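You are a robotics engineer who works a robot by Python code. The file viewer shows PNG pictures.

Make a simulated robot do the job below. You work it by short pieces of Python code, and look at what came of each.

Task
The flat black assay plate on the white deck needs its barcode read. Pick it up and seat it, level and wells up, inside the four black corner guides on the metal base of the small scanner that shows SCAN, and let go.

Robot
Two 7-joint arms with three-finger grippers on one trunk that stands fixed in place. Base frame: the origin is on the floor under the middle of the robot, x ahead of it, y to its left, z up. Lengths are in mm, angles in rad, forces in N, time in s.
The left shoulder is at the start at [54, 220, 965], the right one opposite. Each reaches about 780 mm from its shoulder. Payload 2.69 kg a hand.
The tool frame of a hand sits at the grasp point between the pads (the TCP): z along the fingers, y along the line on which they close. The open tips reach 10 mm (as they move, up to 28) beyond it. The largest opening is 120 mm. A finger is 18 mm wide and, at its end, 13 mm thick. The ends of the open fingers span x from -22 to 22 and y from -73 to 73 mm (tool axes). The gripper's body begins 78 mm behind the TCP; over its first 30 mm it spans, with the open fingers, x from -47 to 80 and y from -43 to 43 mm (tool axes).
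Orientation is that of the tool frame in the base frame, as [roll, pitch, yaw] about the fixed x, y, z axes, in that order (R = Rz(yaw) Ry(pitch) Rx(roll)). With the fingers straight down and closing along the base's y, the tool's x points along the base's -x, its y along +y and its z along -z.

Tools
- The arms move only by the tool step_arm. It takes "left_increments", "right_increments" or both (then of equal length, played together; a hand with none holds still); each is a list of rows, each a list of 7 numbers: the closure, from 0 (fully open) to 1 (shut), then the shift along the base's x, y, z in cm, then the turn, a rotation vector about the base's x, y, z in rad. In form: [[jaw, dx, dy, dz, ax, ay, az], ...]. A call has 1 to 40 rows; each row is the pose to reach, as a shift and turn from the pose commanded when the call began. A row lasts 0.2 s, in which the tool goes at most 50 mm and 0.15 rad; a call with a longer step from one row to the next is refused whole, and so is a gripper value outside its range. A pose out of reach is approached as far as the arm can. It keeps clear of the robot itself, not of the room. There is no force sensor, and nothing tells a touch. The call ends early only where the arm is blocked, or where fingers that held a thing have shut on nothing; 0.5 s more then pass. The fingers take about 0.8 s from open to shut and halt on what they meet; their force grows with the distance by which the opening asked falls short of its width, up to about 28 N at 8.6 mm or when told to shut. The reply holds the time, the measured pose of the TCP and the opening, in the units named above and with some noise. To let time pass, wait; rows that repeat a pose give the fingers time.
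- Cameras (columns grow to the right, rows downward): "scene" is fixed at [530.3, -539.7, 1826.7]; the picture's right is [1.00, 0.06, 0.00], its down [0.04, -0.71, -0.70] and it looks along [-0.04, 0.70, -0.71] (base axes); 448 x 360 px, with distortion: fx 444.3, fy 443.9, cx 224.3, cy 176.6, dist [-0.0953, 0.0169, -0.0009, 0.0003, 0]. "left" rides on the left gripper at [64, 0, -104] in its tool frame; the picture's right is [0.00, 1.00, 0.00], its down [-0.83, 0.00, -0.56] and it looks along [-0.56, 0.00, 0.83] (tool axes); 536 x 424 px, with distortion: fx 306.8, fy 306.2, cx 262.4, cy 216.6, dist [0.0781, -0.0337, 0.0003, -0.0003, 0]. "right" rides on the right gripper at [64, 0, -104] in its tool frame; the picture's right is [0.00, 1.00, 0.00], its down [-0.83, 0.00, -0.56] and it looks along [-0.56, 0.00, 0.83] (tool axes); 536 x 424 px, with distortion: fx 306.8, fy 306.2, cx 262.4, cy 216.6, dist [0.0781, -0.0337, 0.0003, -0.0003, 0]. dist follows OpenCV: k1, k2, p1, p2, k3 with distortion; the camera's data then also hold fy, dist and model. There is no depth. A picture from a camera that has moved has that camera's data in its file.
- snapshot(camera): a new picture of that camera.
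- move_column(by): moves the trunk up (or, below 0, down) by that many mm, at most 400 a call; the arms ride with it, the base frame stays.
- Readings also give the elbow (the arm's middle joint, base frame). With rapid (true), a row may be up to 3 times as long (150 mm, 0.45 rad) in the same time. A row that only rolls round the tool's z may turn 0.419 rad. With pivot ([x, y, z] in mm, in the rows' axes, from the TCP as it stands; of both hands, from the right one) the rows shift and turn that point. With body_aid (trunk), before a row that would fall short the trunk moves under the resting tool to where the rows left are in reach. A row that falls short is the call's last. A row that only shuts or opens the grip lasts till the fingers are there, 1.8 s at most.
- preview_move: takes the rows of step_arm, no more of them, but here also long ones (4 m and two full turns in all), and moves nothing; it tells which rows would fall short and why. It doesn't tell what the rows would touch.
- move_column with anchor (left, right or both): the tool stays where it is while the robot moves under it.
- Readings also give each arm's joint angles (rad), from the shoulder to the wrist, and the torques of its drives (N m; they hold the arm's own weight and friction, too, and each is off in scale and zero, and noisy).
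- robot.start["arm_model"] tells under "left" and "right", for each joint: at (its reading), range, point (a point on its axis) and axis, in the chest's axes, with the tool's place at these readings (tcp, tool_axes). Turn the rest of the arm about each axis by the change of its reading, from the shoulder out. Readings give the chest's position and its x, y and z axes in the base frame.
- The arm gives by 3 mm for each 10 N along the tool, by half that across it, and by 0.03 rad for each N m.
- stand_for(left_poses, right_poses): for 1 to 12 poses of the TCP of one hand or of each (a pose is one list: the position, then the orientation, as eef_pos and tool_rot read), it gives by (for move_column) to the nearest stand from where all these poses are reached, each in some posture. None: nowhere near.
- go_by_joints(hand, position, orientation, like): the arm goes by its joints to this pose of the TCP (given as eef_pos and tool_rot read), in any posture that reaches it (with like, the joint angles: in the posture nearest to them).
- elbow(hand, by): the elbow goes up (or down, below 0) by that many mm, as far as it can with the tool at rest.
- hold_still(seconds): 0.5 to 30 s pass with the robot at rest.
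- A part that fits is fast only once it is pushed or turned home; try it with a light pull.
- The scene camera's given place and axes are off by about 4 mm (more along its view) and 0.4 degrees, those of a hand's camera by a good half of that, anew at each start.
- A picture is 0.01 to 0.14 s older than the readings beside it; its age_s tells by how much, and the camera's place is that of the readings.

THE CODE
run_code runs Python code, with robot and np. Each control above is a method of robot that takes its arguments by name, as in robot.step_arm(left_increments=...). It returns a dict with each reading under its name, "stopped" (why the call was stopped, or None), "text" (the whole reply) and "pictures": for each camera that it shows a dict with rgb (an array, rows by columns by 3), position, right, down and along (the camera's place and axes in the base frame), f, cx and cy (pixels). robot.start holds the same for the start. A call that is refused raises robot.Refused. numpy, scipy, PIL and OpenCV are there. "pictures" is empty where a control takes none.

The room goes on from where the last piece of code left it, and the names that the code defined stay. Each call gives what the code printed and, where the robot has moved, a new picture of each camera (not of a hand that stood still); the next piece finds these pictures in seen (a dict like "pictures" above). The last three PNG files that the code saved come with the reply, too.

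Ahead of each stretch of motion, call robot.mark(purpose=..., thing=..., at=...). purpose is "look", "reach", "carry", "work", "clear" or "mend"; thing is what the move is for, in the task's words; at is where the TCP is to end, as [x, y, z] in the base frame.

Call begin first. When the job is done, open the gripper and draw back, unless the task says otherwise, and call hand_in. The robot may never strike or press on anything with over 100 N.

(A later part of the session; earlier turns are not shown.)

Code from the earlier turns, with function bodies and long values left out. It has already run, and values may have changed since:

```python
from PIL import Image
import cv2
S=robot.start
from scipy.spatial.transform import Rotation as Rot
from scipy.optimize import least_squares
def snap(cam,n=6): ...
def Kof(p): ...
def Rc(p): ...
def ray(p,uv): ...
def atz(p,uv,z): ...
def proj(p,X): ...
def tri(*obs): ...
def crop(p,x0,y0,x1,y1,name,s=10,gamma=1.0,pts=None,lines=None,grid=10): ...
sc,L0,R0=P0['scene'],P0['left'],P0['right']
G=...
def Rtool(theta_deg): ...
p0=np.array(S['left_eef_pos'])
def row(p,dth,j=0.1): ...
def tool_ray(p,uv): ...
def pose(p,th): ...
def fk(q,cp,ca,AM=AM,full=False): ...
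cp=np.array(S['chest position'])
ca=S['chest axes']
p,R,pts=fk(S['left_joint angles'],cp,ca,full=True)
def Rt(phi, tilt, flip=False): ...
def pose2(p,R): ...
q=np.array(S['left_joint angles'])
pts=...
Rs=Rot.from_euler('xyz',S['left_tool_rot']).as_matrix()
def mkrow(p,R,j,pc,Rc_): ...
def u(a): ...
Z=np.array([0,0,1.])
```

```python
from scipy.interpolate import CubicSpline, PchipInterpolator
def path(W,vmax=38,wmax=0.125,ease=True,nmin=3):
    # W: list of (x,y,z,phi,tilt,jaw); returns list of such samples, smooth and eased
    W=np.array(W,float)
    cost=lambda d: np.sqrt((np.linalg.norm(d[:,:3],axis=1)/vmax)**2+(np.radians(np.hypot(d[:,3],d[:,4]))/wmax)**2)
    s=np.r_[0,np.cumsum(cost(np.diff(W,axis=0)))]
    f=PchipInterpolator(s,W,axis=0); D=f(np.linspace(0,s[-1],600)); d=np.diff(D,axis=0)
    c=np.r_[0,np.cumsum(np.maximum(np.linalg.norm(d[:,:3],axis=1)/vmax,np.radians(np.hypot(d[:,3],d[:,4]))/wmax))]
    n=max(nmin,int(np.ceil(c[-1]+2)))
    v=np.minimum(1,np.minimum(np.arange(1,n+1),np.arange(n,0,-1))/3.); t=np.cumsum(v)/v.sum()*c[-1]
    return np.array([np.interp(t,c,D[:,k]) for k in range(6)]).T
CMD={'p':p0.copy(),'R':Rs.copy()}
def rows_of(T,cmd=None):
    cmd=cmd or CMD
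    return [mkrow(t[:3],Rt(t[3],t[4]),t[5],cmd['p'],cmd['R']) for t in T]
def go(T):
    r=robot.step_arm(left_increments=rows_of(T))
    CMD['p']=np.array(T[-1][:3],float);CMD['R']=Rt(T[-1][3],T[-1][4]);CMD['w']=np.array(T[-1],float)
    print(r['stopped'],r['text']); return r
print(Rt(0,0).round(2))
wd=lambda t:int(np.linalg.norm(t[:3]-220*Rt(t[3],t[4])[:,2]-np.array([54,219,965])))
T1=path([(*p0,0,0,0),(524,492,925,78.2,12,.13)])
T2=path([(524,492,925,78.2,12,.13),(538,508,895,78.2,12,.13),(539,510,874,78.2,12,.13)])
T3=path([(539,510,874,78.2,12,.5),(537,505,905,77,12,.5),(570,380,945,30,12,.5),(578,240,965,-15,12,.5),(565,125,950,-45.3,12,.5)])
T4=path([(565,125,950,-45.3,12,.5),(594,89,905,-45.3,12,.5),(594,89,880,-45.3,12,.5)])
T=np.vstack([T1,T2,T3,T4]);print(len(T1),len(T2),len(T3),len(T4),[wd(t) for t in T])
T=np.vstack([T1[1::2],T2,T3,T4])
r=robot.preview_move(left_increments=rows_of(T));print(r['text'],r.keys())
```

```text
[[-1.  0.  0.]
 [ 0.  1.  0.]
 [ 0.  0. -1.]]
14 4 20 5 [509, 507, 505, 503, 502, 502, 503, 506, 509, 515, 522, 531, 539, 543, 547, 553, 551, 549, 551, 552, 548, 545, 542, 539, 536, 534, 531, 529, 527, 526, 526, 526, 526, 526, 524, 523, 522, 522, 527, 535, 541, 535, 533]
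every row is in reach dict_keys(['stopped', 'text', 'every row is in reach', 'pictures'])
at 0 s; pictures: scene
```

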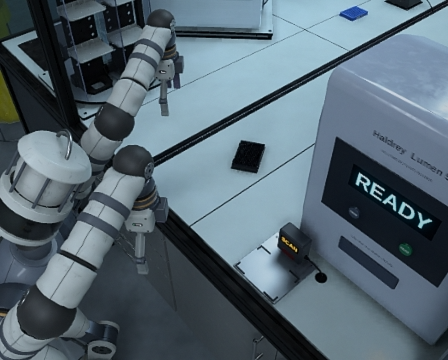

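```python
robot.mark(purpose="reach",thing="flat black assay plate",at=[539,510,874])
r=go(T1)
L1=snap('left');S1=snap('scene');R1=snap('right')
crop(L1,0,0,536,424,'a.png',3,0.6,grid=20)
```

```text
None time: 3.3
left_eef_pos: [523.7, 493.7, 924.9]
left_tool_rot: [3.14, 0.21, -1.78]
left_grip_width: 104.8
left_joint angles: [2.402, 0.08, -1.599, 0.733, 1.223, -1.648, 0.496]
left_joint torques: [16.55, -2.16, -4.46, -0.48, -0.25, 0.35, -0.15]
left_elbow: [323.3, 272.3, 1065.0]
right_eef_pos: [343.2, -4.2, 1085.5]
right_tool_rot: [-3.14, 0.001, 3.141]
right_grip_width: 120.0
right_joint angles: [2.962, 0.115, 1.491, 1.182, -0.712, -1.915, 1.187]
right_joint torques: [9.95, 3.07, 3.38, -4.52, 0.0, 0.05, -0.05]
right_elbow: [235.8, -228.5, 1192.3]
left joints allow a turn about the tool's z of: [3.491, -2.443]
trunk travel left (down, up): [-337.0, 101.0]
chest position: [35.7, -0.7, 973.5]
chest axes: [[0.8885, 0.0, -0.4588], [0.0, 1.0, 0.0001], [0.4588, -0.0001, 0.8885]]
at 3 s; pictures: scene, left, a.png
```

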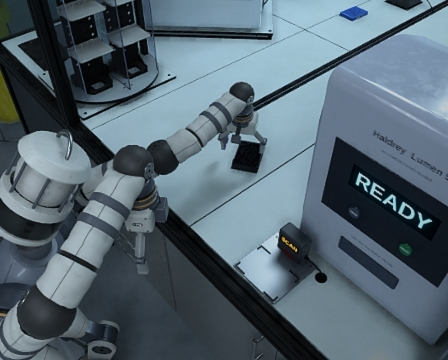

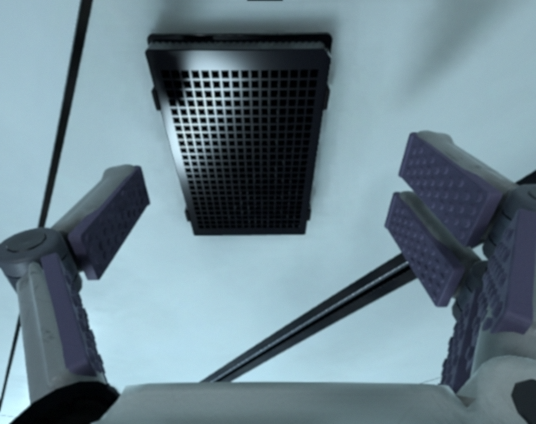

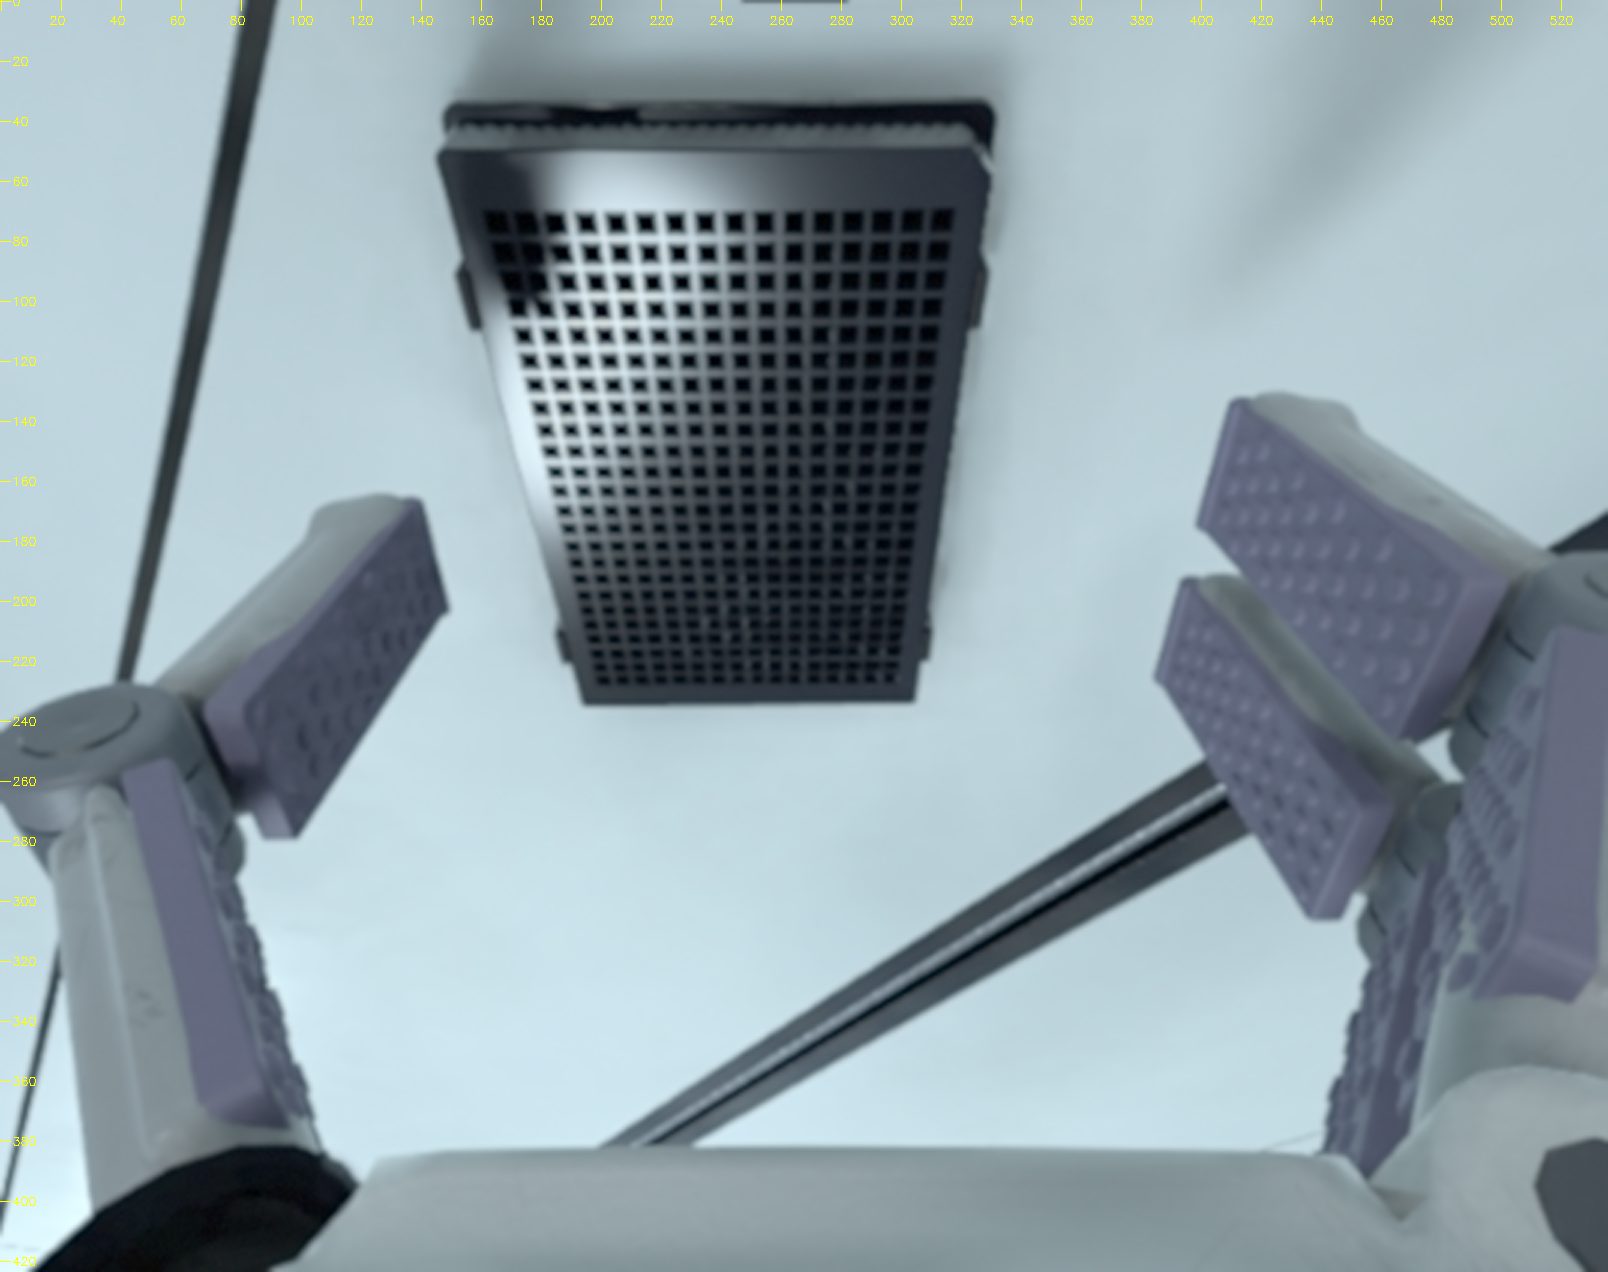

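```python
from scipy import ndimage as ndi
def und(p,uv): return cv2.undistortPoints(np.array(uv,float).reshape(-1,1,2),Kof(p),np.array(p['dist'],float))[:,0]
# plate frame: a along long side (away from camera), b to the left (image right), z up; origin centre of top face
def wells(p,c4,rows=range(24),ij=((0,0),(0,15),(23,15),(23,0))):
    W=lambda i,j:[(i-11.5)*4.5,(j-7.5)*4.5,0]
    obj=np.array([W(*k) for k in ij]); K=Kof(p);D=np.array(p['dist'],float)
    ok,rv,tv=cv2.solvePnP(obj,np.array(c4,float),K,D,flags=cv2.SOLVEPNP_IPPE)
    g=np.log(p['rgb'].mean(2)+8)
    s=np.linspace(-2.25,2.25,19)[:-1]+.125;A,B=np.meshgrid(s,s,indexing='ij')
    for it in range(4):
        O=[];U=[]
        for i in rows:
            for j in range(16):
                w=np.array(W(i,j));X=w+np.c_[A.ravel(),B.ravel(),0*A.ravel()]
                uv=cv2.projectPoints(X,rv,tv,K,D)[0][:,0]
                v=ndi.map_coordinates(g,[uv[:,1],uv[:,0]],order=1);v=v.mean()-v
                da=np.angle((v*np.exp(2j*np.pi*A.ravel()/4.5)).sum())*4.5/2/np.pi;db=np.angle((v*np.exp(2j*np.pi*B.ravel()/4.5)).sum())*4.5/2/np.pi
                if max(abs(da),abs(db))<(1.2 if it<2 else .4):
                    O.append(w);U.append(cv2.projectPoints((w+[da,db,0])[None],rv,tv,K,D)[0][0,0])
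        O=np.array(O);U=np.array(U)
        ok,rv,tv=cv2.solvePnP(O,U,K,D,rv,tv,True)
    e=cv2.projectPoints(O,rv,tv,K,D)[0][:,0]-U
    Rm=cv2.Rodrigues(rv)[0];print('n',len(O),'rms',e.std().round(2))
    return Rm,tv.ravel(),O,U
Rm,tv,O1,U1=wells(L1,[(165.3,73.3),(314,72.5),(296,226),(200.5,226.5)])
print(L1['position']+Rc(L1)@tv,Rot.from_matrix(Rc(L1)@Rm).as_euler('xyz',degrees=True))
pl=dict(L1);pl.update(position=-Rm.T@tv,right=Rm[0],down=Rm[1],along=Rm[2])
for uv in [(193.5,234.3),(304.7,233.3),(145,52),(330,58),(200,49),(300,48.6),(151.5,90),(329,89)]: print(atz(pl,uv,0).round(1))
for z in [-12,-14.4]: print(z,atz(pl,(240,33),z).round(1),atz(pl,(147,39),z+2.4).round(1),atz(pl,(331.5,38),z+2.4).round(1))
crop(L1,90,150,170,220,'a.png',10,.7);crop(L1,370,120,460,245,'b.png',8,.7)
a=[]
crop(L0,70,155,150,225,'t1.png',8,.7);crop(L0,395,125,475,250,'t2.png',8,.7)
im=Image.new('RGB',(1280,1000));im.paste(Image.open('t1.png'),(0,0));im.paste(Image.open('t2.png'),(640,0));im.save('c.png')
crop(L1,90,150,170,220,'a.png',10,.7);crop(L1,370,120,460,245,'b.png',8,.7)
```

```text
n 369 rms 0.17
[538.60641933 513.11052916 867.60614161] [-0.33404283  0.10767332 78.2342301 ]
[ 60.2 -40.2   0. ]
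[60.3 40.4  0. ]
[-60.7 -40.3   0. ]
[-58.   40.3   0. ]
[-62.  -16.5   0. ]
[-61.9  26.7   0. ]
[-44.4 -42.1   0. ]
[-44.4  42.    0. ]
-12 [-64.7   0.4 -12. ] [-62.9 -41.2  -9.6] [-62.9  41.6  -9.6]
-14.4 [-64.    0.3 -14.4] [-62.2 -41.9 -12. ] [-62.2  42.1 -12. ]
at 3 s; pictures: c.png, a.png, b.png
```

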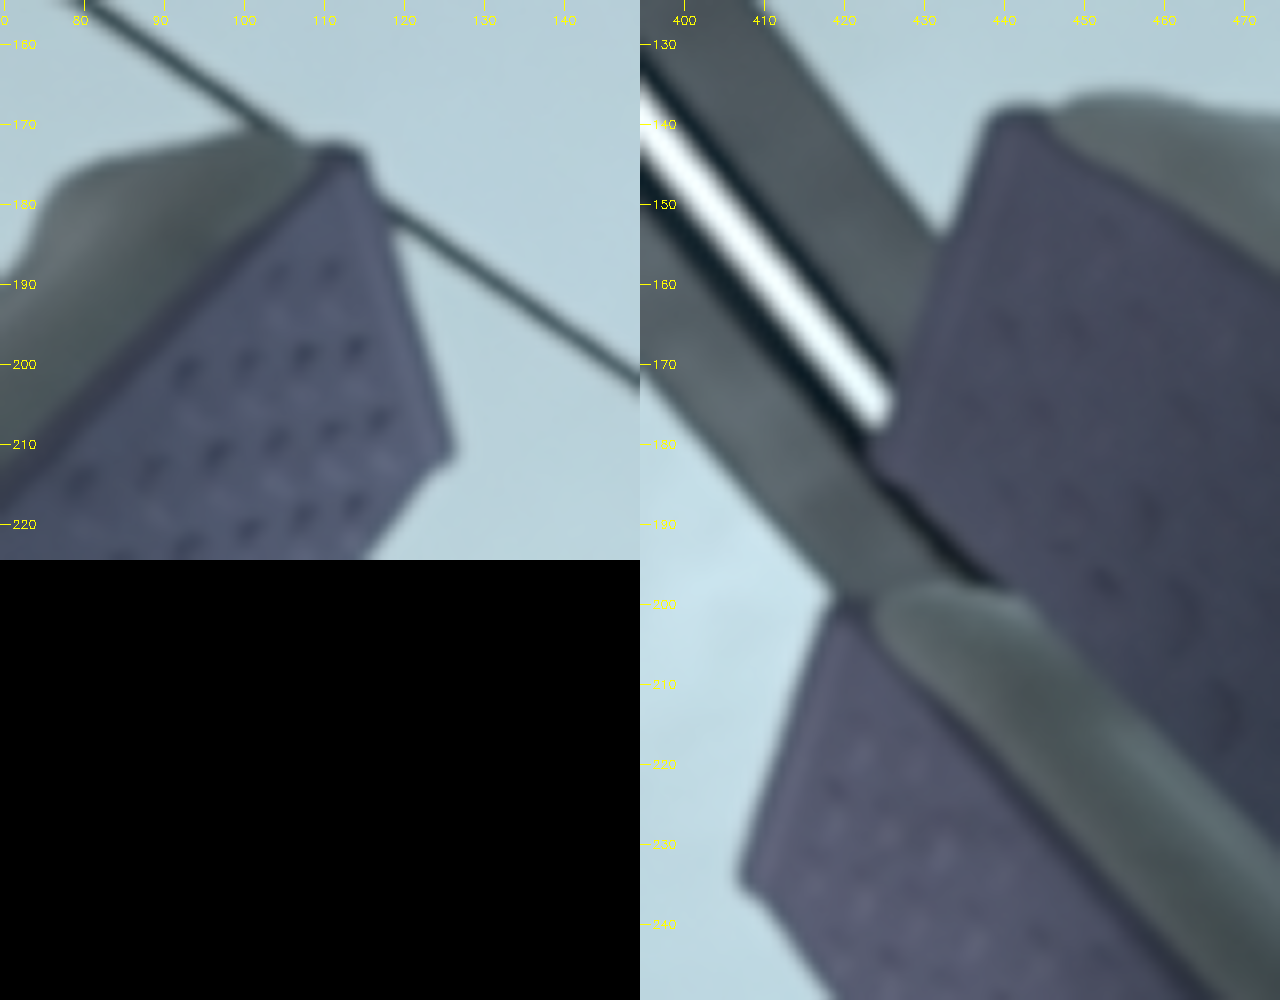

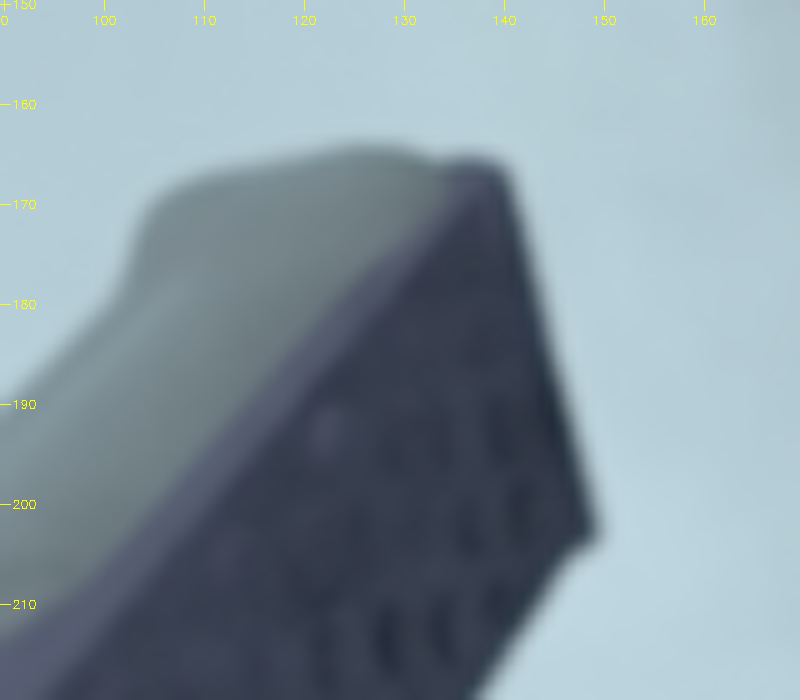

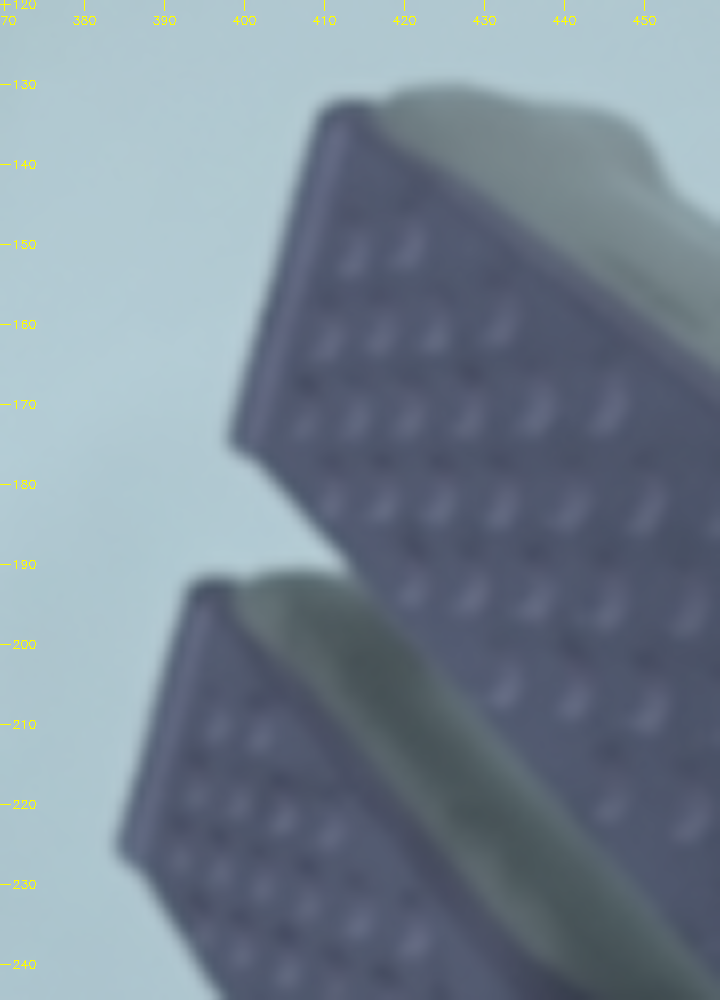

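```python
crop(R0,60,150,140,220,'t1.png',8,.7);crop(R0,375,125,455,250,'t2.png',8,.7)
im=Image.new('RGB',(1280,1000));im.paste(Image.open('t1.png'),(0,0));im.paste(Image.open('t2.png'),(640,0));
crop(R0,455,108,490,143,'t1.png',12,.7);crop(L0,45,125,80,160,'t2.png',12,.7);crop(sc,173,208,208,243,'t3.png',12,.7)
im2=Image.new('RGB',(1260,420))
for i in range(3): im2.paste(Image.open(f't{i+1}.png'),(420*i,0))
crop(S1,215,100,285,180,'c.png',12,.7)
im.save('a.png');im2.save('b.png')
# given mount in tool frame
for nm,pp,rr in [('left',S['pictures']['left'],S),('right',S['pictures']['right'],S),('left',L1,r)]:
    Rr=Rot.from_euler('xyz',rr[nm+'_tool_rot']).as_matrix()
    print(nm,(Rr.T@(pp['position']-rr[nm+'_eef_pos'])).round(2),(Rr.T@Rc(pp)).T.round(4))
for i in range(3):
    s_=robot.snapshot(camera='left');print(s_.keys(),s_['pictures']['left']['position'],s_['pictures']['left']['along'],s_.get('left_eef_pos'))
```

```text
left [  63.9    0.2 -104.7] [[-0.0059  1.     -0.0012]
 [-0.83   -0.0056 -0.5578]
 [-0.5578 -0.0022  0.83  ]]
right [  64.2     0.8  -102.77] [[ 5.400e-03  1.000e+00 -6.000e-04]
 [-8.317e-01  4.200e-03 -5.553e-01]
 [-5.553e-01  3.500e-03  8.317e-01]]
left [  65.71   -0.24 -105.21] [[-2.600e-03  1.000e+00  9.000e-04]
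 [-8.315e-01 -1.600e-03 -5.554e-01]
 [-5.554e-01 -2.200e-03  8.316e-01]]
dict_keys(['stopped', 'text', 'taken', 'pictures']) [ 506.2  409.3 1014.1] [ 0.1497  0.7008 -0.6975] None
dict_keys(['stopped', 'text', 'taken', 'pictures']) [ 506.2  409.3 1014.1] [ 0.1497  0.7008 -0.6975] None
dict_keys(['stopped', 'text', 'taken', 'pictures']) [ 506.2  409.3 1014.1] [ 0.1497  0.7008 -0.6975] None
at 3 s; pictures: c.png, a.png, b.png
```

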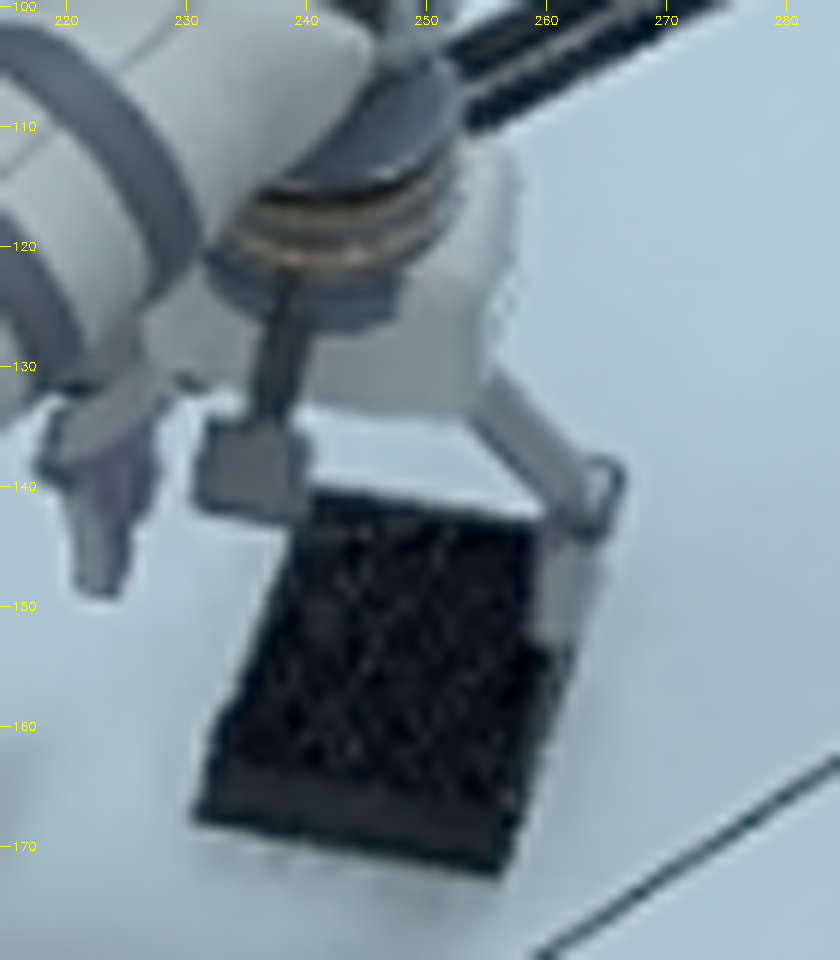

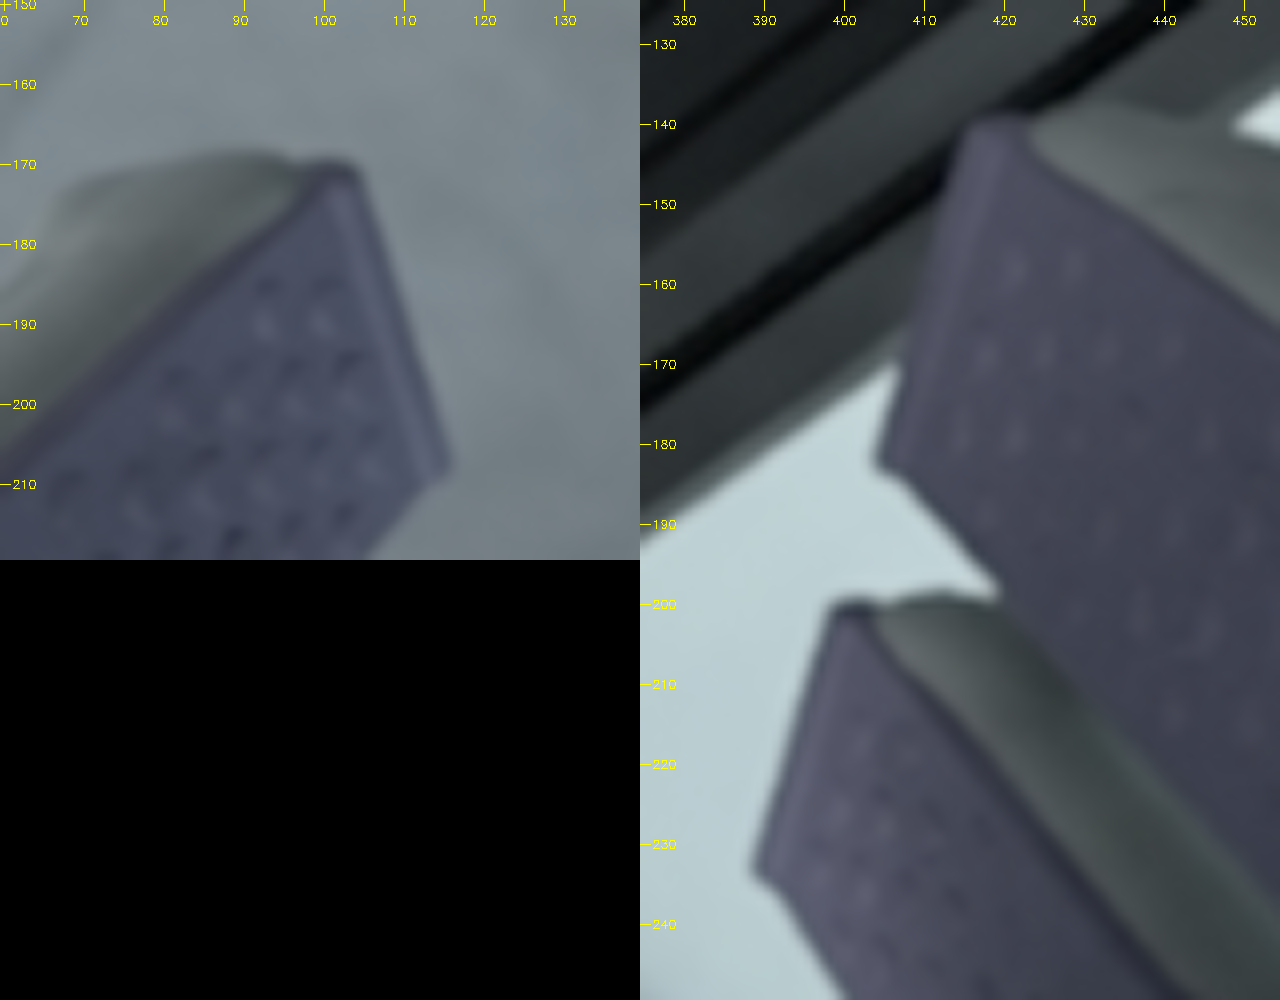

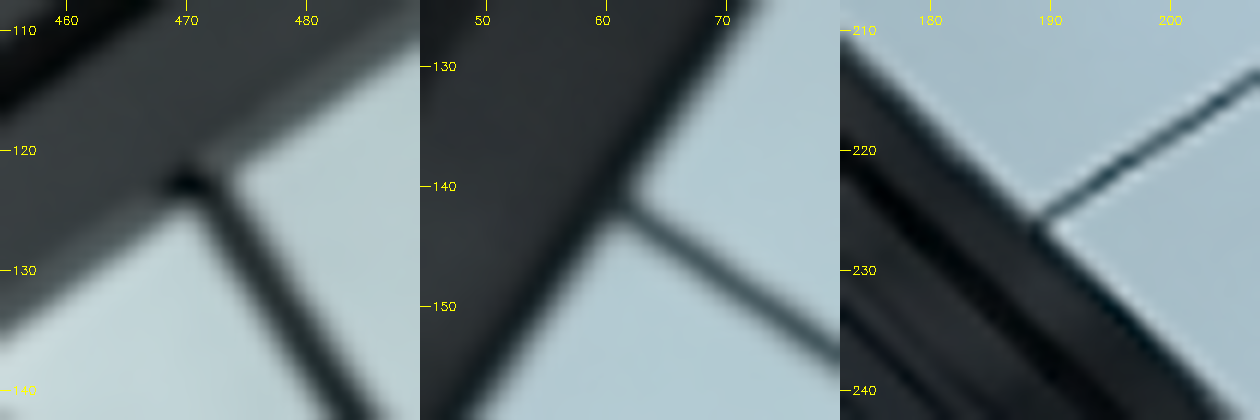

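```python
def T4(R,p): T=np.eye(4);T[:3,:3]=R;T[:3,3]=p;return T
def Tc(p): return T4(Rc(p),p['position'])
inv=np.linalg.inv
MG={n:inv(T4(Rot.from_euler('xyz',S[n+'_tool_rot']).as_matrix(),S[n+'_eef_pos']))@Tc(S['pictures'][n]) for n in ['left','right']}
def withT(p,T):
    q=dict(p);q.update(position=T[:3,3],right=T[:3,0],down=T[:3,1],along=T[:3,2]);return q
def dT(d): return T4(Rot.from_rotvec(d[3:]).as_matrix(),d[:3])
def cor(p,d): return withT(p,Tc(p)@dT(d))
def toolT(p,n='left'): return Tc(p)@inv(MG[n])
def show(T): return T[:3,3].round(1),Rot.from_matrix(T[:3,:3]).as_euler('xyz',degrees=True).round(2)
print(show(toolT(L1)),show(T4(CMD['R'],CMD['p'])),show(toolT(r['pictures']['left'])) if 'left' in r['pictures'] else None)
tipsL0=[(114.9,172.7),(126.8,211.7),(438.2,138),(423.2,182.8),(418.5,199),(406.3,235.3)]
tipsL1=[(140.3,165.3),(149.9,203.6),(409.5,132),(397.7,175.5),(393.3,191.5),(383.7,226.6)]
tipsR0=[(104.1,169.8),(116.3,208.2),(415.5,139),(403.5,183.2),(398.2,199.6),(388.1,234.2)]
def tipX(op,z,d,w,c):
    y=op/2+d
    return np.array([[w,-y,z],[-w,-y,z],[c+w,y,z],[c-w,y,z],[-c+w,y,z],[-c-w,y,z]])
def plT(v): return T4(Rot.from_euler('z',v[3],degrees=True).as_matrix(),v[:3])
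def ap(T,X): X=np.atleast_2d(np.array(X,float));return X@T[:3,:3].T+T[:3,3]
def linepts(p,a,b,n=8,w=4):
    g=p['rgb'].mean(2);a=np.array(a,float);b=np.array(b,float);d=(b-a)/np.linalg.norm(b-a);nn=np.array([-d[1],d[0]]);out=[]
    for t in np.linspace(0,1,n):
        c=a+(b-a)*t
        for it in range(2):
            s=np.linspace(-w,w,41);v=np.mean([ndi.map_coordinates(g,(c+k*d+s[:,None]*nn)[:,::-1].T,order=1) for k in range(-2,3)],0)
            v=np.clip(min(v[0],v[-1])*.9-v,0,None);c=c+nn*(v*s).sum()/v.sum()
        out.append(c)
    return np.array(out)
seam=[('s',sc,linepts(sc,(195,222.5),(308,148))),('l',L0,linepts(L0,(125,185.5),(395,376))),('l',L0,linepts(L0,(68,146),(98,166.5),3)),('l',L1,linepts(L1,(84,10),(44,215),6,9)),('r',R0,linepts(R0,(475,129),(505,173),3,5))]
def unpack(x): return dict(l=x[0:6],r=x[6:12],s=x[12:18],pl=x[18:22],ne=x[22:26],ha=x[26],hb=x[27],z0=x[28],z1=x[29],d=x[30],w=x[31],c=x[32],sw=x[33:36],sw2=x[36:39],sm=x[39:41],dz=x[41])
def res(x):
    v=unpack(x);E=[]
    for k in 'lr':E+=[v[k][:3]/2.5,v[k][3:]/.005]
    E+=[v['s'][:3]/[4,4,7],v['s'][3:]/.007,[(v['z0']-10)/.7,(v['d']-1)/1,(v['w']-9)/.4,(v['c']+v['w']-22)/.4,(v['dz']-v['pl'][2]+15.4)/1.0]]
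    for n,k,p,op,z,t in [('left','l',L0,120.1,v['z0'],tipsL0),('left','l',L1,104.6,v['z1'],tipsL1),('right','r',R0,120.1,v['z0'],tipsR0)]:
        E.append((proj(withT(p,MG[n]@dT(v[k])),tipX(op,z,v['d'],v['w'],v['c']))-t).ravel()/.7)
    Tp=plT(v['pl']);Tn=plT(v['ne']);l0=cor(L0,v['l']);l1=cor(L1,v['l']);r0=cor(R0,v['r']);s0=cor(sc,v['s'])
    E.append((proj(l1,ap(Tp,O1[::13]))-U1[::13]).ravel()/1.)
    E.append((proj(l0,ap(Tp,[[60.3,40.3,0],[60.3,-40.3,0],[-61.9,-40.3,0]]))-[(348.7,235),(331,274),(253.3,262.3)]).ravel()/.7)
    E.append((proj(s0,ap(Tp,[[60.3,40.3,0],[60.3,-40.3,0],[-63.5,42.2,-14.4],[-63.5,-42.2,-14.4]]))-[(240.5,139.6),(264.5,143.8),(230.3,168),(256.5,172.8)]).ravel()/.5)
    X=ap(Tn,[[-v['ha'],-v['hb'],0],[-v['ha'],v['hb'],0],[v['ha'],v['hb'],0],[v['ha'],-v['hb'],0]])
    E.append((proj(s0,X)-[G[k][0] for k in 'ABCD']).ravel()/.4);E.append((proj(r0,X)-[G[k][1] for k in 'ABCD']).ravel()/.5)
    for p,uv in [(s0,(276.2,236.3)),(r0,(393.9,285.6)),(l0,(99,288.8))]:E.append((proj(p,v['sw'])[0]-uv)/.35)
    for p,uv in [(s0,(311,265.2)),(r0,(329,322))]:E.append((proj(p,v['sw2'])[0]-uv)/.35)
    for k,p,uv in seam:
        pc=cor(p,v[k]);E.append([((atz(pc,a,v['dz'])-[500,340,0])@u(v['sm'][0]+90)-v['sm'][1])/1.0 for a in uv])
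    return np.concatenate([np.ravel(e) for e in E])
x0=np.r_[np.zeros(18),540,515,864,78.2,600,83,855,-45,67,46,10,15,1,9,13,628,198,854,714,110,854,45,0,848]
sol=least_squares(res,x0,x_scale='jac');V=unpack(sol.x);SD=unpack(np.sqrt(np.diag(inv(sol.jac.T@sol.jac))))
np.set_printoptions(suppress=True,linewidth=160)
print(sol.cost*2,len(sol.fun))
for k in V: print(k,np.round(V[k],4),np.round(SD[k],3))
print(sol.fun.round(1))
```

```text
(array([523.7, 491.5, 924.8]), array([-179.93,   11.87, -101.79])) (array([524., 492., 925.]), array([-180. ,   12. , -101.8])) None
28.23510200411298 185
l [-2.8039 -1.4163  4.3211 -0.0038 -0.0029  0.0005] [0.343 0.421 0.927 0.001 0.002 0.001]
r [ 2.1416  1.5934 -0.995  -0.0011 -0.0041 -0.0006] [0.453 0.489 0.932 0.002 0.003 0.002]
s [ 1.5062 -2.3597  3.0072 -0.0007  0.0004 -0.002 ] [3.499 3.26  4.505 0.002 0.003 0.003]
pl [542.4225 515.0092 863.9204  78.157 ] [0.166 0.61  0.946 0.178]
ne [601.3152  83.8572 856.8417 -44.9637] [1.213 0.883 1.852 0.256]
ha 67.2369 0.405
hb 46.121 0.384
z0 9.87 0.66
z1 16.3303 0.738
d 0.626 0.397
w 9.1782 0.091
c 13.0297 0.118
sw [627.6039 197.1469 856.5299] [1.065 0.931 1.644]
sw2 [715.5328 110.2947 856.2557] [1.747 1.148 2.178]
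sm [44.9173 -1.5985] [0.103 0.536]
dz 848.6437 1.183
[-1.1 -0.6  1.7 -0.8 -0.6  0.1  0.9  0.6 -0.4 -0.2 -0.8 -0.1  0.4 -0.6  0.4 -0.1  0.1 -0.3 -0.2 -0.4  0.4  0.5  0.1 -0.4 -0.1  0.2  0.4  0.5 -0.8  0.3 -0.2
 -0.8  0.5  0.1 -0.8  0.1  0.5  0.4  0.4 -0.  -0.1 -0.4  0.2 -0.4  0.4  0.1 -0.4 -0.2 -0.1 -0.1  0.4  0.9  0.9 -0.7 -0.1  0.1 -0.5  0.1 -0.8  0.2  0.1 -0.1
  0.4 -0.1  0.2 -0.   0.3 -0.1  0.3 -0.1 -0.1 -0.2 -0.1  0.  -0.1  0.2 -0.2 -0.   0.2  0.  -0.2 -0.3 -0.3 -0.2 -0.3 -0.  -0.1 -0.1  0.1  0.4 -0.  -0.  -0.1
 -0.  -0.2 -0.  -0.3  0.1  0.   0.3  0.2 -0.3 -0.1  0.1 -0.3  0.1 -0.   0.2 -0.1  0.3  0.4  0.2  0.3  0.5 -0.3  0.  -0.1  0.5 -1.  -0.4  1.3 -0.5  1.1  0.1
  0.3 -0.2  0.6 -0.1 -0.1 -0.   0.5 -0.7 -0.5  0.1 -0.1  0.7 -0.1  0.1 -0.4 -0.3  0.2 -0.2 -0.1 -0.3 -0.4  0.2 -0.2  0.5  0.6  0.5  0.2 -0.3 -0.3 -0.   0.2
  0.1  0.1  0.  -0.3 -0.3  0.2  0.1 -0.1 -0.3  0.  -0.2 -0.1 -0.   0.1  0.1 -0.   0.  -0.1 -0.1 -0.2 -0.2  0.1  0.1  0.1  0.1  0.   0.   0.4  0.3  0.3]
at 3 s; pictures: none, as the robot has not moved
```

```python
g=np.r_[V['pl'][:2],880.]-6*u(78.16)
T2=path([CMD['w'],(539.5,505,899,78.16,12,.13),(*g,78.16,12,.15)],vmax=22)
print(T2.round(1))
robot.mark(purpose="reach",thing="flat black assay plate",at=[float(a) for a in g])
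r=go(T2)
L2=snap('left');l2=cor(L2,V['l'])
c4=proj(l2,ap(plT(V['pl']),[[(i-11.5)*4.5,(j-7.5)*4.5,0] for i,j in ((2,0),(2,15),(23,15),(23,0))]))
Rm,tv,O2,U2=wells(L2,c4,range(1,24),((2,0),(2,15),(23,15),(23,0)))
print('tool',show(toolT(L2)),'plate',show(Tc(l2)@T4(Rm,tv)),'tool in plate',show(inv(Tc(l2)@T4(Rm,tv))@toolT(L2)))
```

```text
[[527.7 494.7 921.2  78.2  12.    0.1]
 [534.2 499.5 912.7  78.2  12.    0.1]
 [539.8 505.5 897.2  78.2  12.    0.1]
 [541.  508.2 885.8  78.2  12.    0.1]
 [541.2 509.1 880.   78.2  12.    0.2]]
None time: 4.8
left_eef_pos: [539.6, 509.0, 881.3]
left_tool_rot: [3.141, 0.207, -1.778]
left_grip_width: 102.1
left_joint angles: [2.323, 0.18, -1.541, 0.585, 1.239, -1.58, 0.574]
left_joint torques: [16.75, -1.92, -4.12, -0.54, -0.29, 0.31, -0.11]
left_elbow: [324.8, 298.5, 1041.1]
right_eef_pos: [343.2, -4.0, 1085.4]
right_tool_rot: [-3.14, 0.001, 3.141]
right_grip_width: 120.0
right_joint angles: [2.962, 0.113, 1.491, 1.182, -0.712, -1.915, 1.187]
right_joint torques: [10.46, 3.76, 3.44, -3.99, 0.05, 0.05, -0.07]
right_elbow: [235.8, -228.5, 1192.3]
left joints allow a turn about the tool's z of: [3.665, -2.443]
trunk travel left (down, up): [-337.0, 101.0]
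chest position: [35.8, -0.5, 973.5]
chest axes: [[0.8885, 0.0, -0.4588], [0.0, 1.0, -0.0001], [0.4588, 0.0001, 0.8885]]
n 363 rms 0.2
tool (array([541.2, 509. , 878. ]), array([-179.98,   11.81, -101.74])) plate (array([541.9, 514.6, 862.7]), array([-0.26, -0.03, 78.09])) tool in plate (array([-5.7, -0.5, 15.3]), array([ 179.76,   11.78, -179.88]))
at 5 s; pictures: scene, left
```

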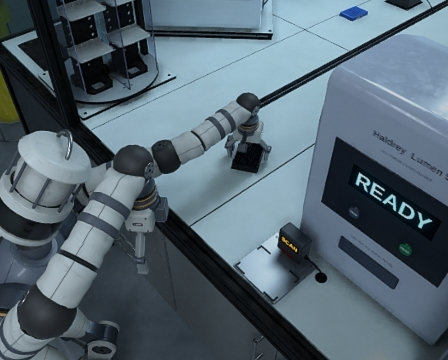

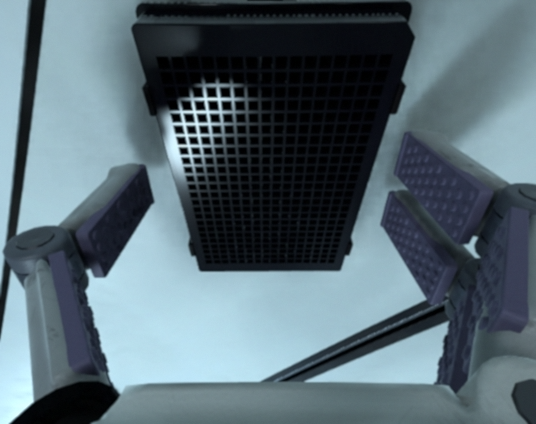

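```python
w=CMD['w'].copy();w[5]=0.42
r=go([w])
def platefit(p,Tguess_tool):
    # returns plate pose in the tool frame
    M=MG['left']@dT(V['l']);ij=((2,0),(2,15),(23,15),(23,0))
    c4=proj(withT(p,M),ap(Tguess_tool,[[(i-11.5)*4.5,(j-7.5)*4.5,0] for i,j in ij]))
    Rm,tv,O,U=wells(p,c4,range(1,24),ij);return M@T4(Rm,tv)
H2=MG['left']@dT(V['l'])@T4(Rm,tv)
L3=snap('left');H3=platefit(L3,H2)
print(show(inv(H2)),show(inv(H3)),show(toolT(L3)))
crop(L3,0,0,536,424,'a.png',3,0.6,grid=20)
```

```text
None time: 5.5
left_eef_pos: [539.6, 508.7, 881.4]
left_tool_rot: [3.141, 0.207, -1.778]
left_grip_width: 81.7
left_joint angles: [2.323, 0.18, -1.541, 0.585, 1.239, -1.58, 0.574]
left_joint torques: [17.05, -1.27, -4.14, -0.74, -0.36, 0.13, -0.04]
left_elbow: [324.8, 298.5, 1041.1]
right_eef_pos: [343.2, -4.1, 1085.4]
right_tool_rot: [-3.14, 0.001, 3.141]
right_grip_width: 120.0
right_joint angles: [2.962, 0.113, 1.491, 1.182, -0.712, -1.915, 1.187]
right_joint torques: [10.55, 3.72, 3.56, -3.97, 0.05, 0.1, -0.01]
right_elbow: [235.8, -228.5, 1192.3]
left joints allow a turn about the tool's z of: [3.665, -2.443]
trunk travel left (down, up): [-337.0, 101.0]
chest position: [35.8, -0.6, 973.5]
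chest axes: [[0.8885, 0.0, -0.4588], [0.0, 1.0, 0.0], [0.4588, 0.0, 0.8885]]
n 355 rms 0.2
(array([-5.7, -0.5, 15.3]), array([ 179.76,   11.78, -179.88])) (array([-6.4,  0. , 15. ]), array([179.75,  11.73, 179.94])) (array([541.3, 508.6, 878. ]), array([-179.98,   11.77, -101.75]))
at 6 s; pictures: scene, left, a.png
```

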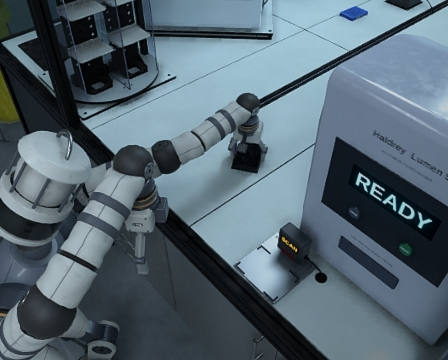

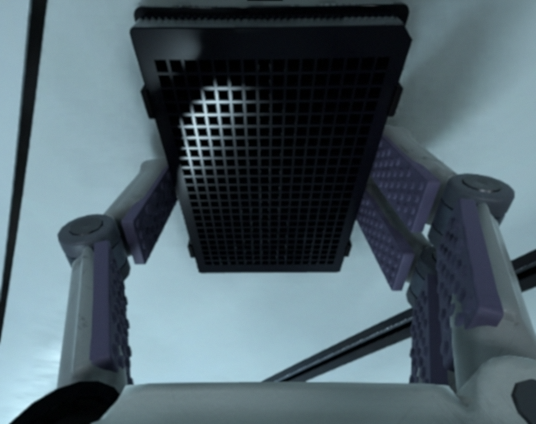

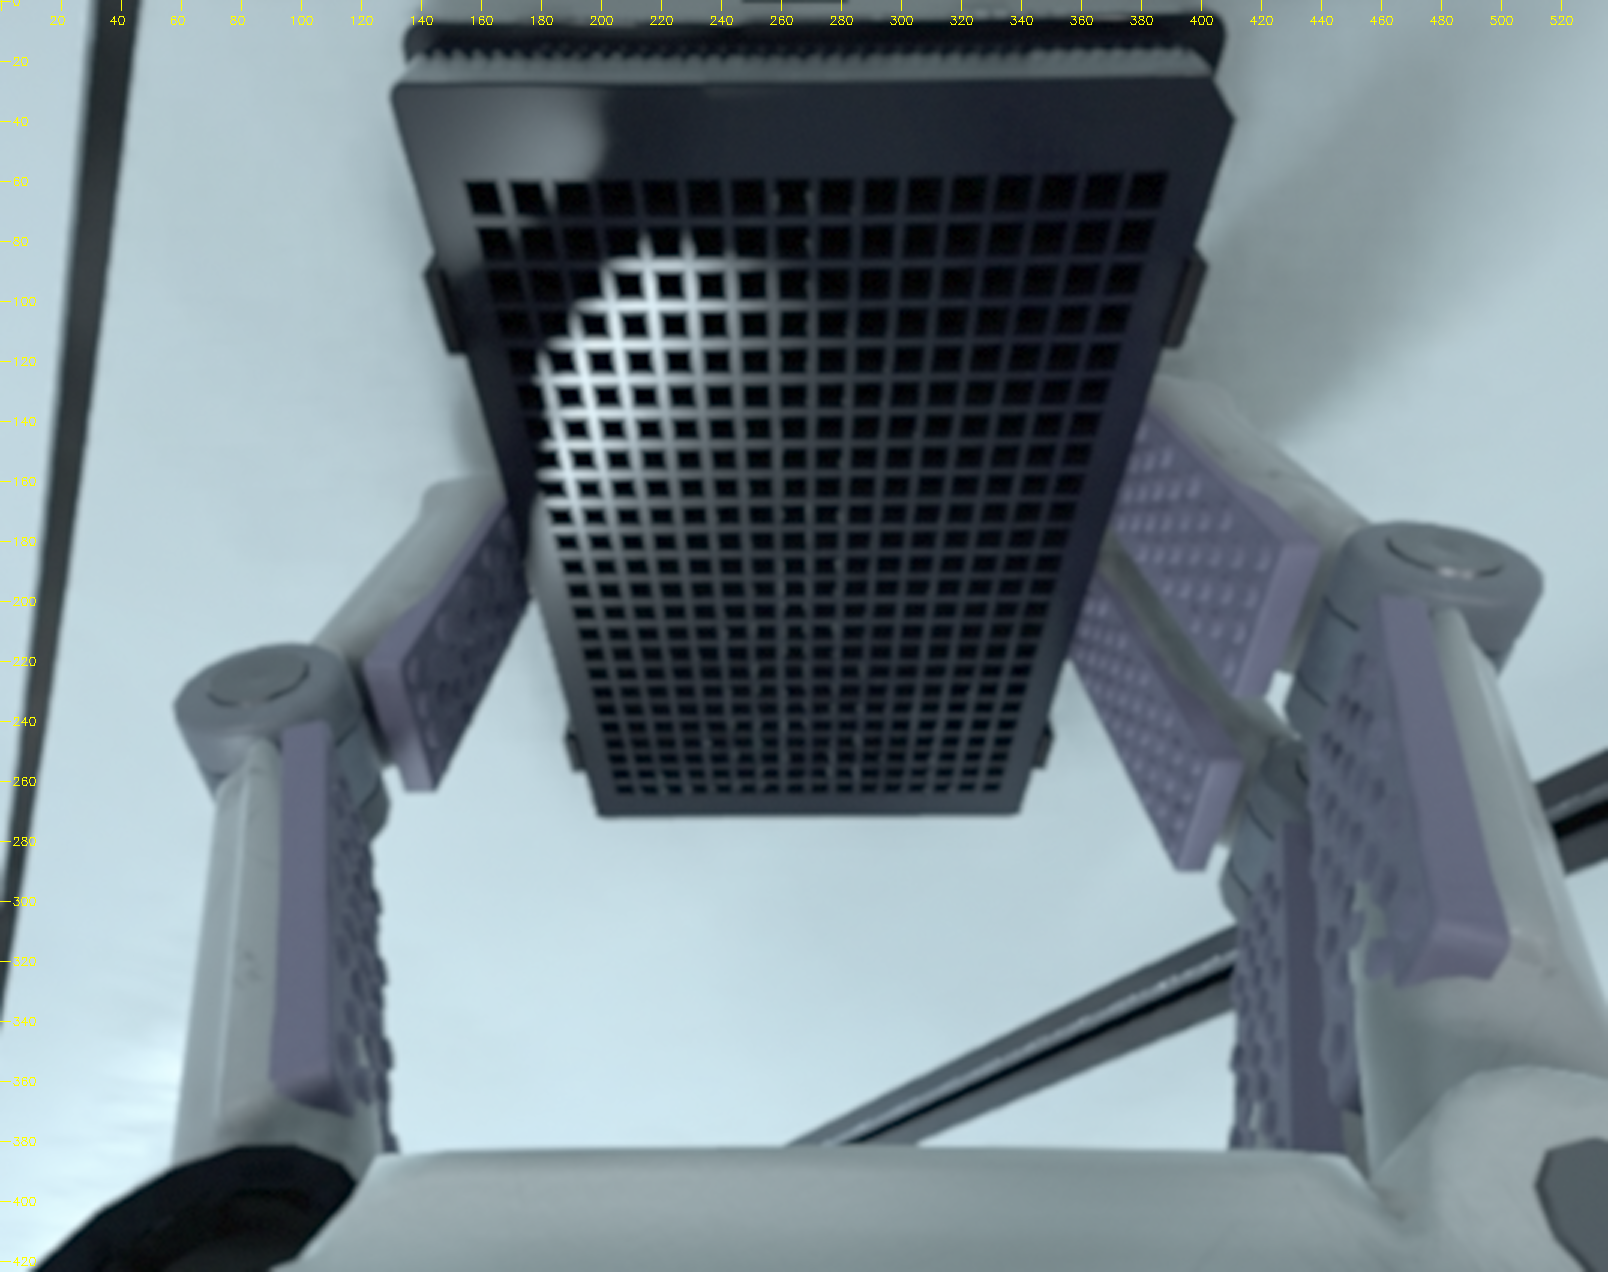

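```python
Tn=plT(V['ne']);J=0.42
def nw(a,b,z,phi=-45,tilt=12,j=J): 
    X=ap(Tn,[a,b,0])[0];return (X[0],X[1],z,phi,tilt,j)
plp=ap(H3,[[a,b,-14.4] for a in np.linspace(-64,64,9) for b in np.linspace(-43,43,7)])
hand=np.array([[x,y,z] for x in (-22,22) for y,z in [(-57,23),(57,23),(-68,-25),(68,-25)]]+[[x,y,z] for x in(-47,85) for y in (-45,45) for z in (-78,-150,-260)])
def boxd(X,lo,hi): return np.linalg.norm(np.maximum(0,np.maximum(np.array(lo)-X,X-np.array(hi))),axis=1).min()
gpts=ap(Tn,[[-67,-46,0],[-67,46,0],[67,46,0],[67,-46,0]])
free=L3['rgb'].mean(2)>135
def check(T):
    for t in T:
        Tt=T4(Rt(t[3],t[4]),t[:3]);X=ap(inv(Tn)@Tt,np.vstack([plp,hand]))
        uv=proj(withT(L3,Tt@MG['left']@dT(V['l'])),gpts)
        vis=[bool(0<=a<535 and 0<=b<380 and free[int(b),int(a)]) for a,b in uv]
        print(t[:4].round(),wd(t),'head',int(boxd(X,[-40,75,-5],[40,116,77])),'reader',int(boxd(X,[-45,145,-5],[400,600,450])),uv.round().astype(int).tolist(),np.array(vis)*1)
w=CMD['w']
T3=path([w,(w[0]-3,w[1]-6,906,77.5,12,J),(566,385,940,32,12,J),(562,245,945,-18,12,J),nw(-80,-8,915)],wmax=.115)
check(T3)
T4_=path([T3[-1],nw(-22,0,904),nw(-6.4,0,894)],vmax=22)
check(T4_)
print(robot.preview_move(left_increments=rows_of(np.vstack([T3,T4_])))['text'])
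```

```text
[540. 507. 892.  78.] 553 head 226 reader 185 [[353, 635], [-206, -803], [202, 138], [474, 638]] [0 0 1 0]
[539. 496. 912.  76.] 552 head 220 reader 181 [[255, 189], [-4998, -10634], [-1262, -1718], [392, 459]] [0 0 0 0]
[544. 476. 923.  70.] 548 head 207 reader 175 [[-590, -2126], [-178464, -295377], [-23702, -24823], [-350, -678]] [0 0 0 0]
[549. 460. 929.  63.] 544 head 199 reader 174 [[-5588, -12049], [-145896271, -200207814], [-737253, -642317], [-5028, -6093]] [0 0 0 0]
[554. 445. 933.  57.] 542 head 193 reader 171 [[-47635, -80505], [14680915, 17098470], [-39282602049, -28722090268], [-48496, -48078]] [0 0 0 0]
[558. 430. 935.  51.] 539 head 183 reader 159 [[-1040423, -1456110], [116182, 116542], [2981757, 1829695], [-1381980, -1148803]] [0 0 0 0]
[562. 415. 937.  44.] 536 head 168 reader 148 [[-5126935350, -6082524599], [8567, 7468], [57419, 29443], [-340054084514, -238108502794]] [0 0 0 0]
[565. 400. 939.  38.] 533 head 154 reader 134 [[8930077, 9101087], [928, 726], [4776, 2109], [3113331, 1830545]] [0 0 0 0]
[566. 384. 940.  31.] 528 head 142 reader 121 [[111319, 98119], [-66, -1], [333, 241], [60585, 29633]] [0 0 0 0]
[566. 367. 941.  25.] 523 head 131 reader 110 [[8467, 6515], [-164, -31], [-199, 103], [4960, 2083]] [0 0 0 0]
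[566. 350. 942.  19.] 519 head 115 reader 98 [[969, 694], [-119, 21], [-209, 137], [405, 262]] [0 0 0 0]
[565. 333. 943.  12.] 515 head 103 reader 82 [[-45, 34], [-58, 71], [-142, 180], [-184, 110]] [0 0 0 0]
[565. 316. 944.   6.] 512 head 88 reader 67 [[-177, -16], [-1, 108], [-71, 213], [-218, 137]] [0 0 0 0]
[564. 299. 944.  -0.] 510 head 64 reader 52 [[-148, 20], [50, 135], [-8, 236], [-159, 176]] [0 1 0 0]
[564. 281. 945.  -7.] 507 head 44 reader 44 [[-91, 61], [95, 153], [47, 252], [-89, 207]] [0 1 1 0]
[563. 261. 945. -13.] 506 head 29 reader 45 [[-34, 92], [137, 164], [97, 263], [-25, 229]] [0 1 0 0]
[562. 240. 945. -20.] 505 head 16 reader 40 [[18, 113], [176, 168], [142, 268], [31, 244]] [1 0 1 1]
[559. 216. 942. -26.] 501 head 12 reader 31 [[65, 130], [216, 170], [186, 274], [82, 256]] [1 0 1 0]
[553. 191. 935. -32.] 496 head 5 reader 46 [[110, 143], [259, 170], [231, 278], [130, 267]] [1 0 1 1]
[547. 164. 925. -39.] 490 head 6 reader 71 [[154, 150], [309, 164], [278, 281], [176, 276]] [0 0 1 1]
[542. 145. 919. -43.] 486 head 26 reader 80 [[184, 150], [347, 154], [312, 282], [208, 280]] [0 0 1 1]
[539. 135. 915. -45.] 484 head 29 reader 87 [[199, 149], [368, 147], [331, 281], [223, 281]] [1 0 1 1]
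[545. 131. 915. -45.] 490 head 24 reader 84 [[194, 138], [369, 137], [330, 277], [221, 278]] [1 0 1 1]
[555. 124. 914. -45.] 500 head 15 reader 81 [[184, 117], [371, 115], [330, 270], [216, 270]] [0 0 0 0]
[571. 112. 910. -45.] 515 head 10 reader 78 [[168, 80], [378, 78], [331, 259], [209, 260]] [0 0 0 0]
[585. 100. 904. -45.] 529 head 7 reader 77 [[148, 35], [392, 33], [334, 250], [203, 251]] [0 0 0 0]
[593.  92. 898. -45.] 536 head 6 reader 76 [[133, 3], [407, 0], [338, 247], [198, 248]] [1 0 0 0]
[597.  88. 894. -45.] 539 head 6 reader 76 [[125, -14], [417, -17], [341, 247], [196, 248]] [0 0 0 0]
every row is in reach
at 6 s; pictures: scene
```

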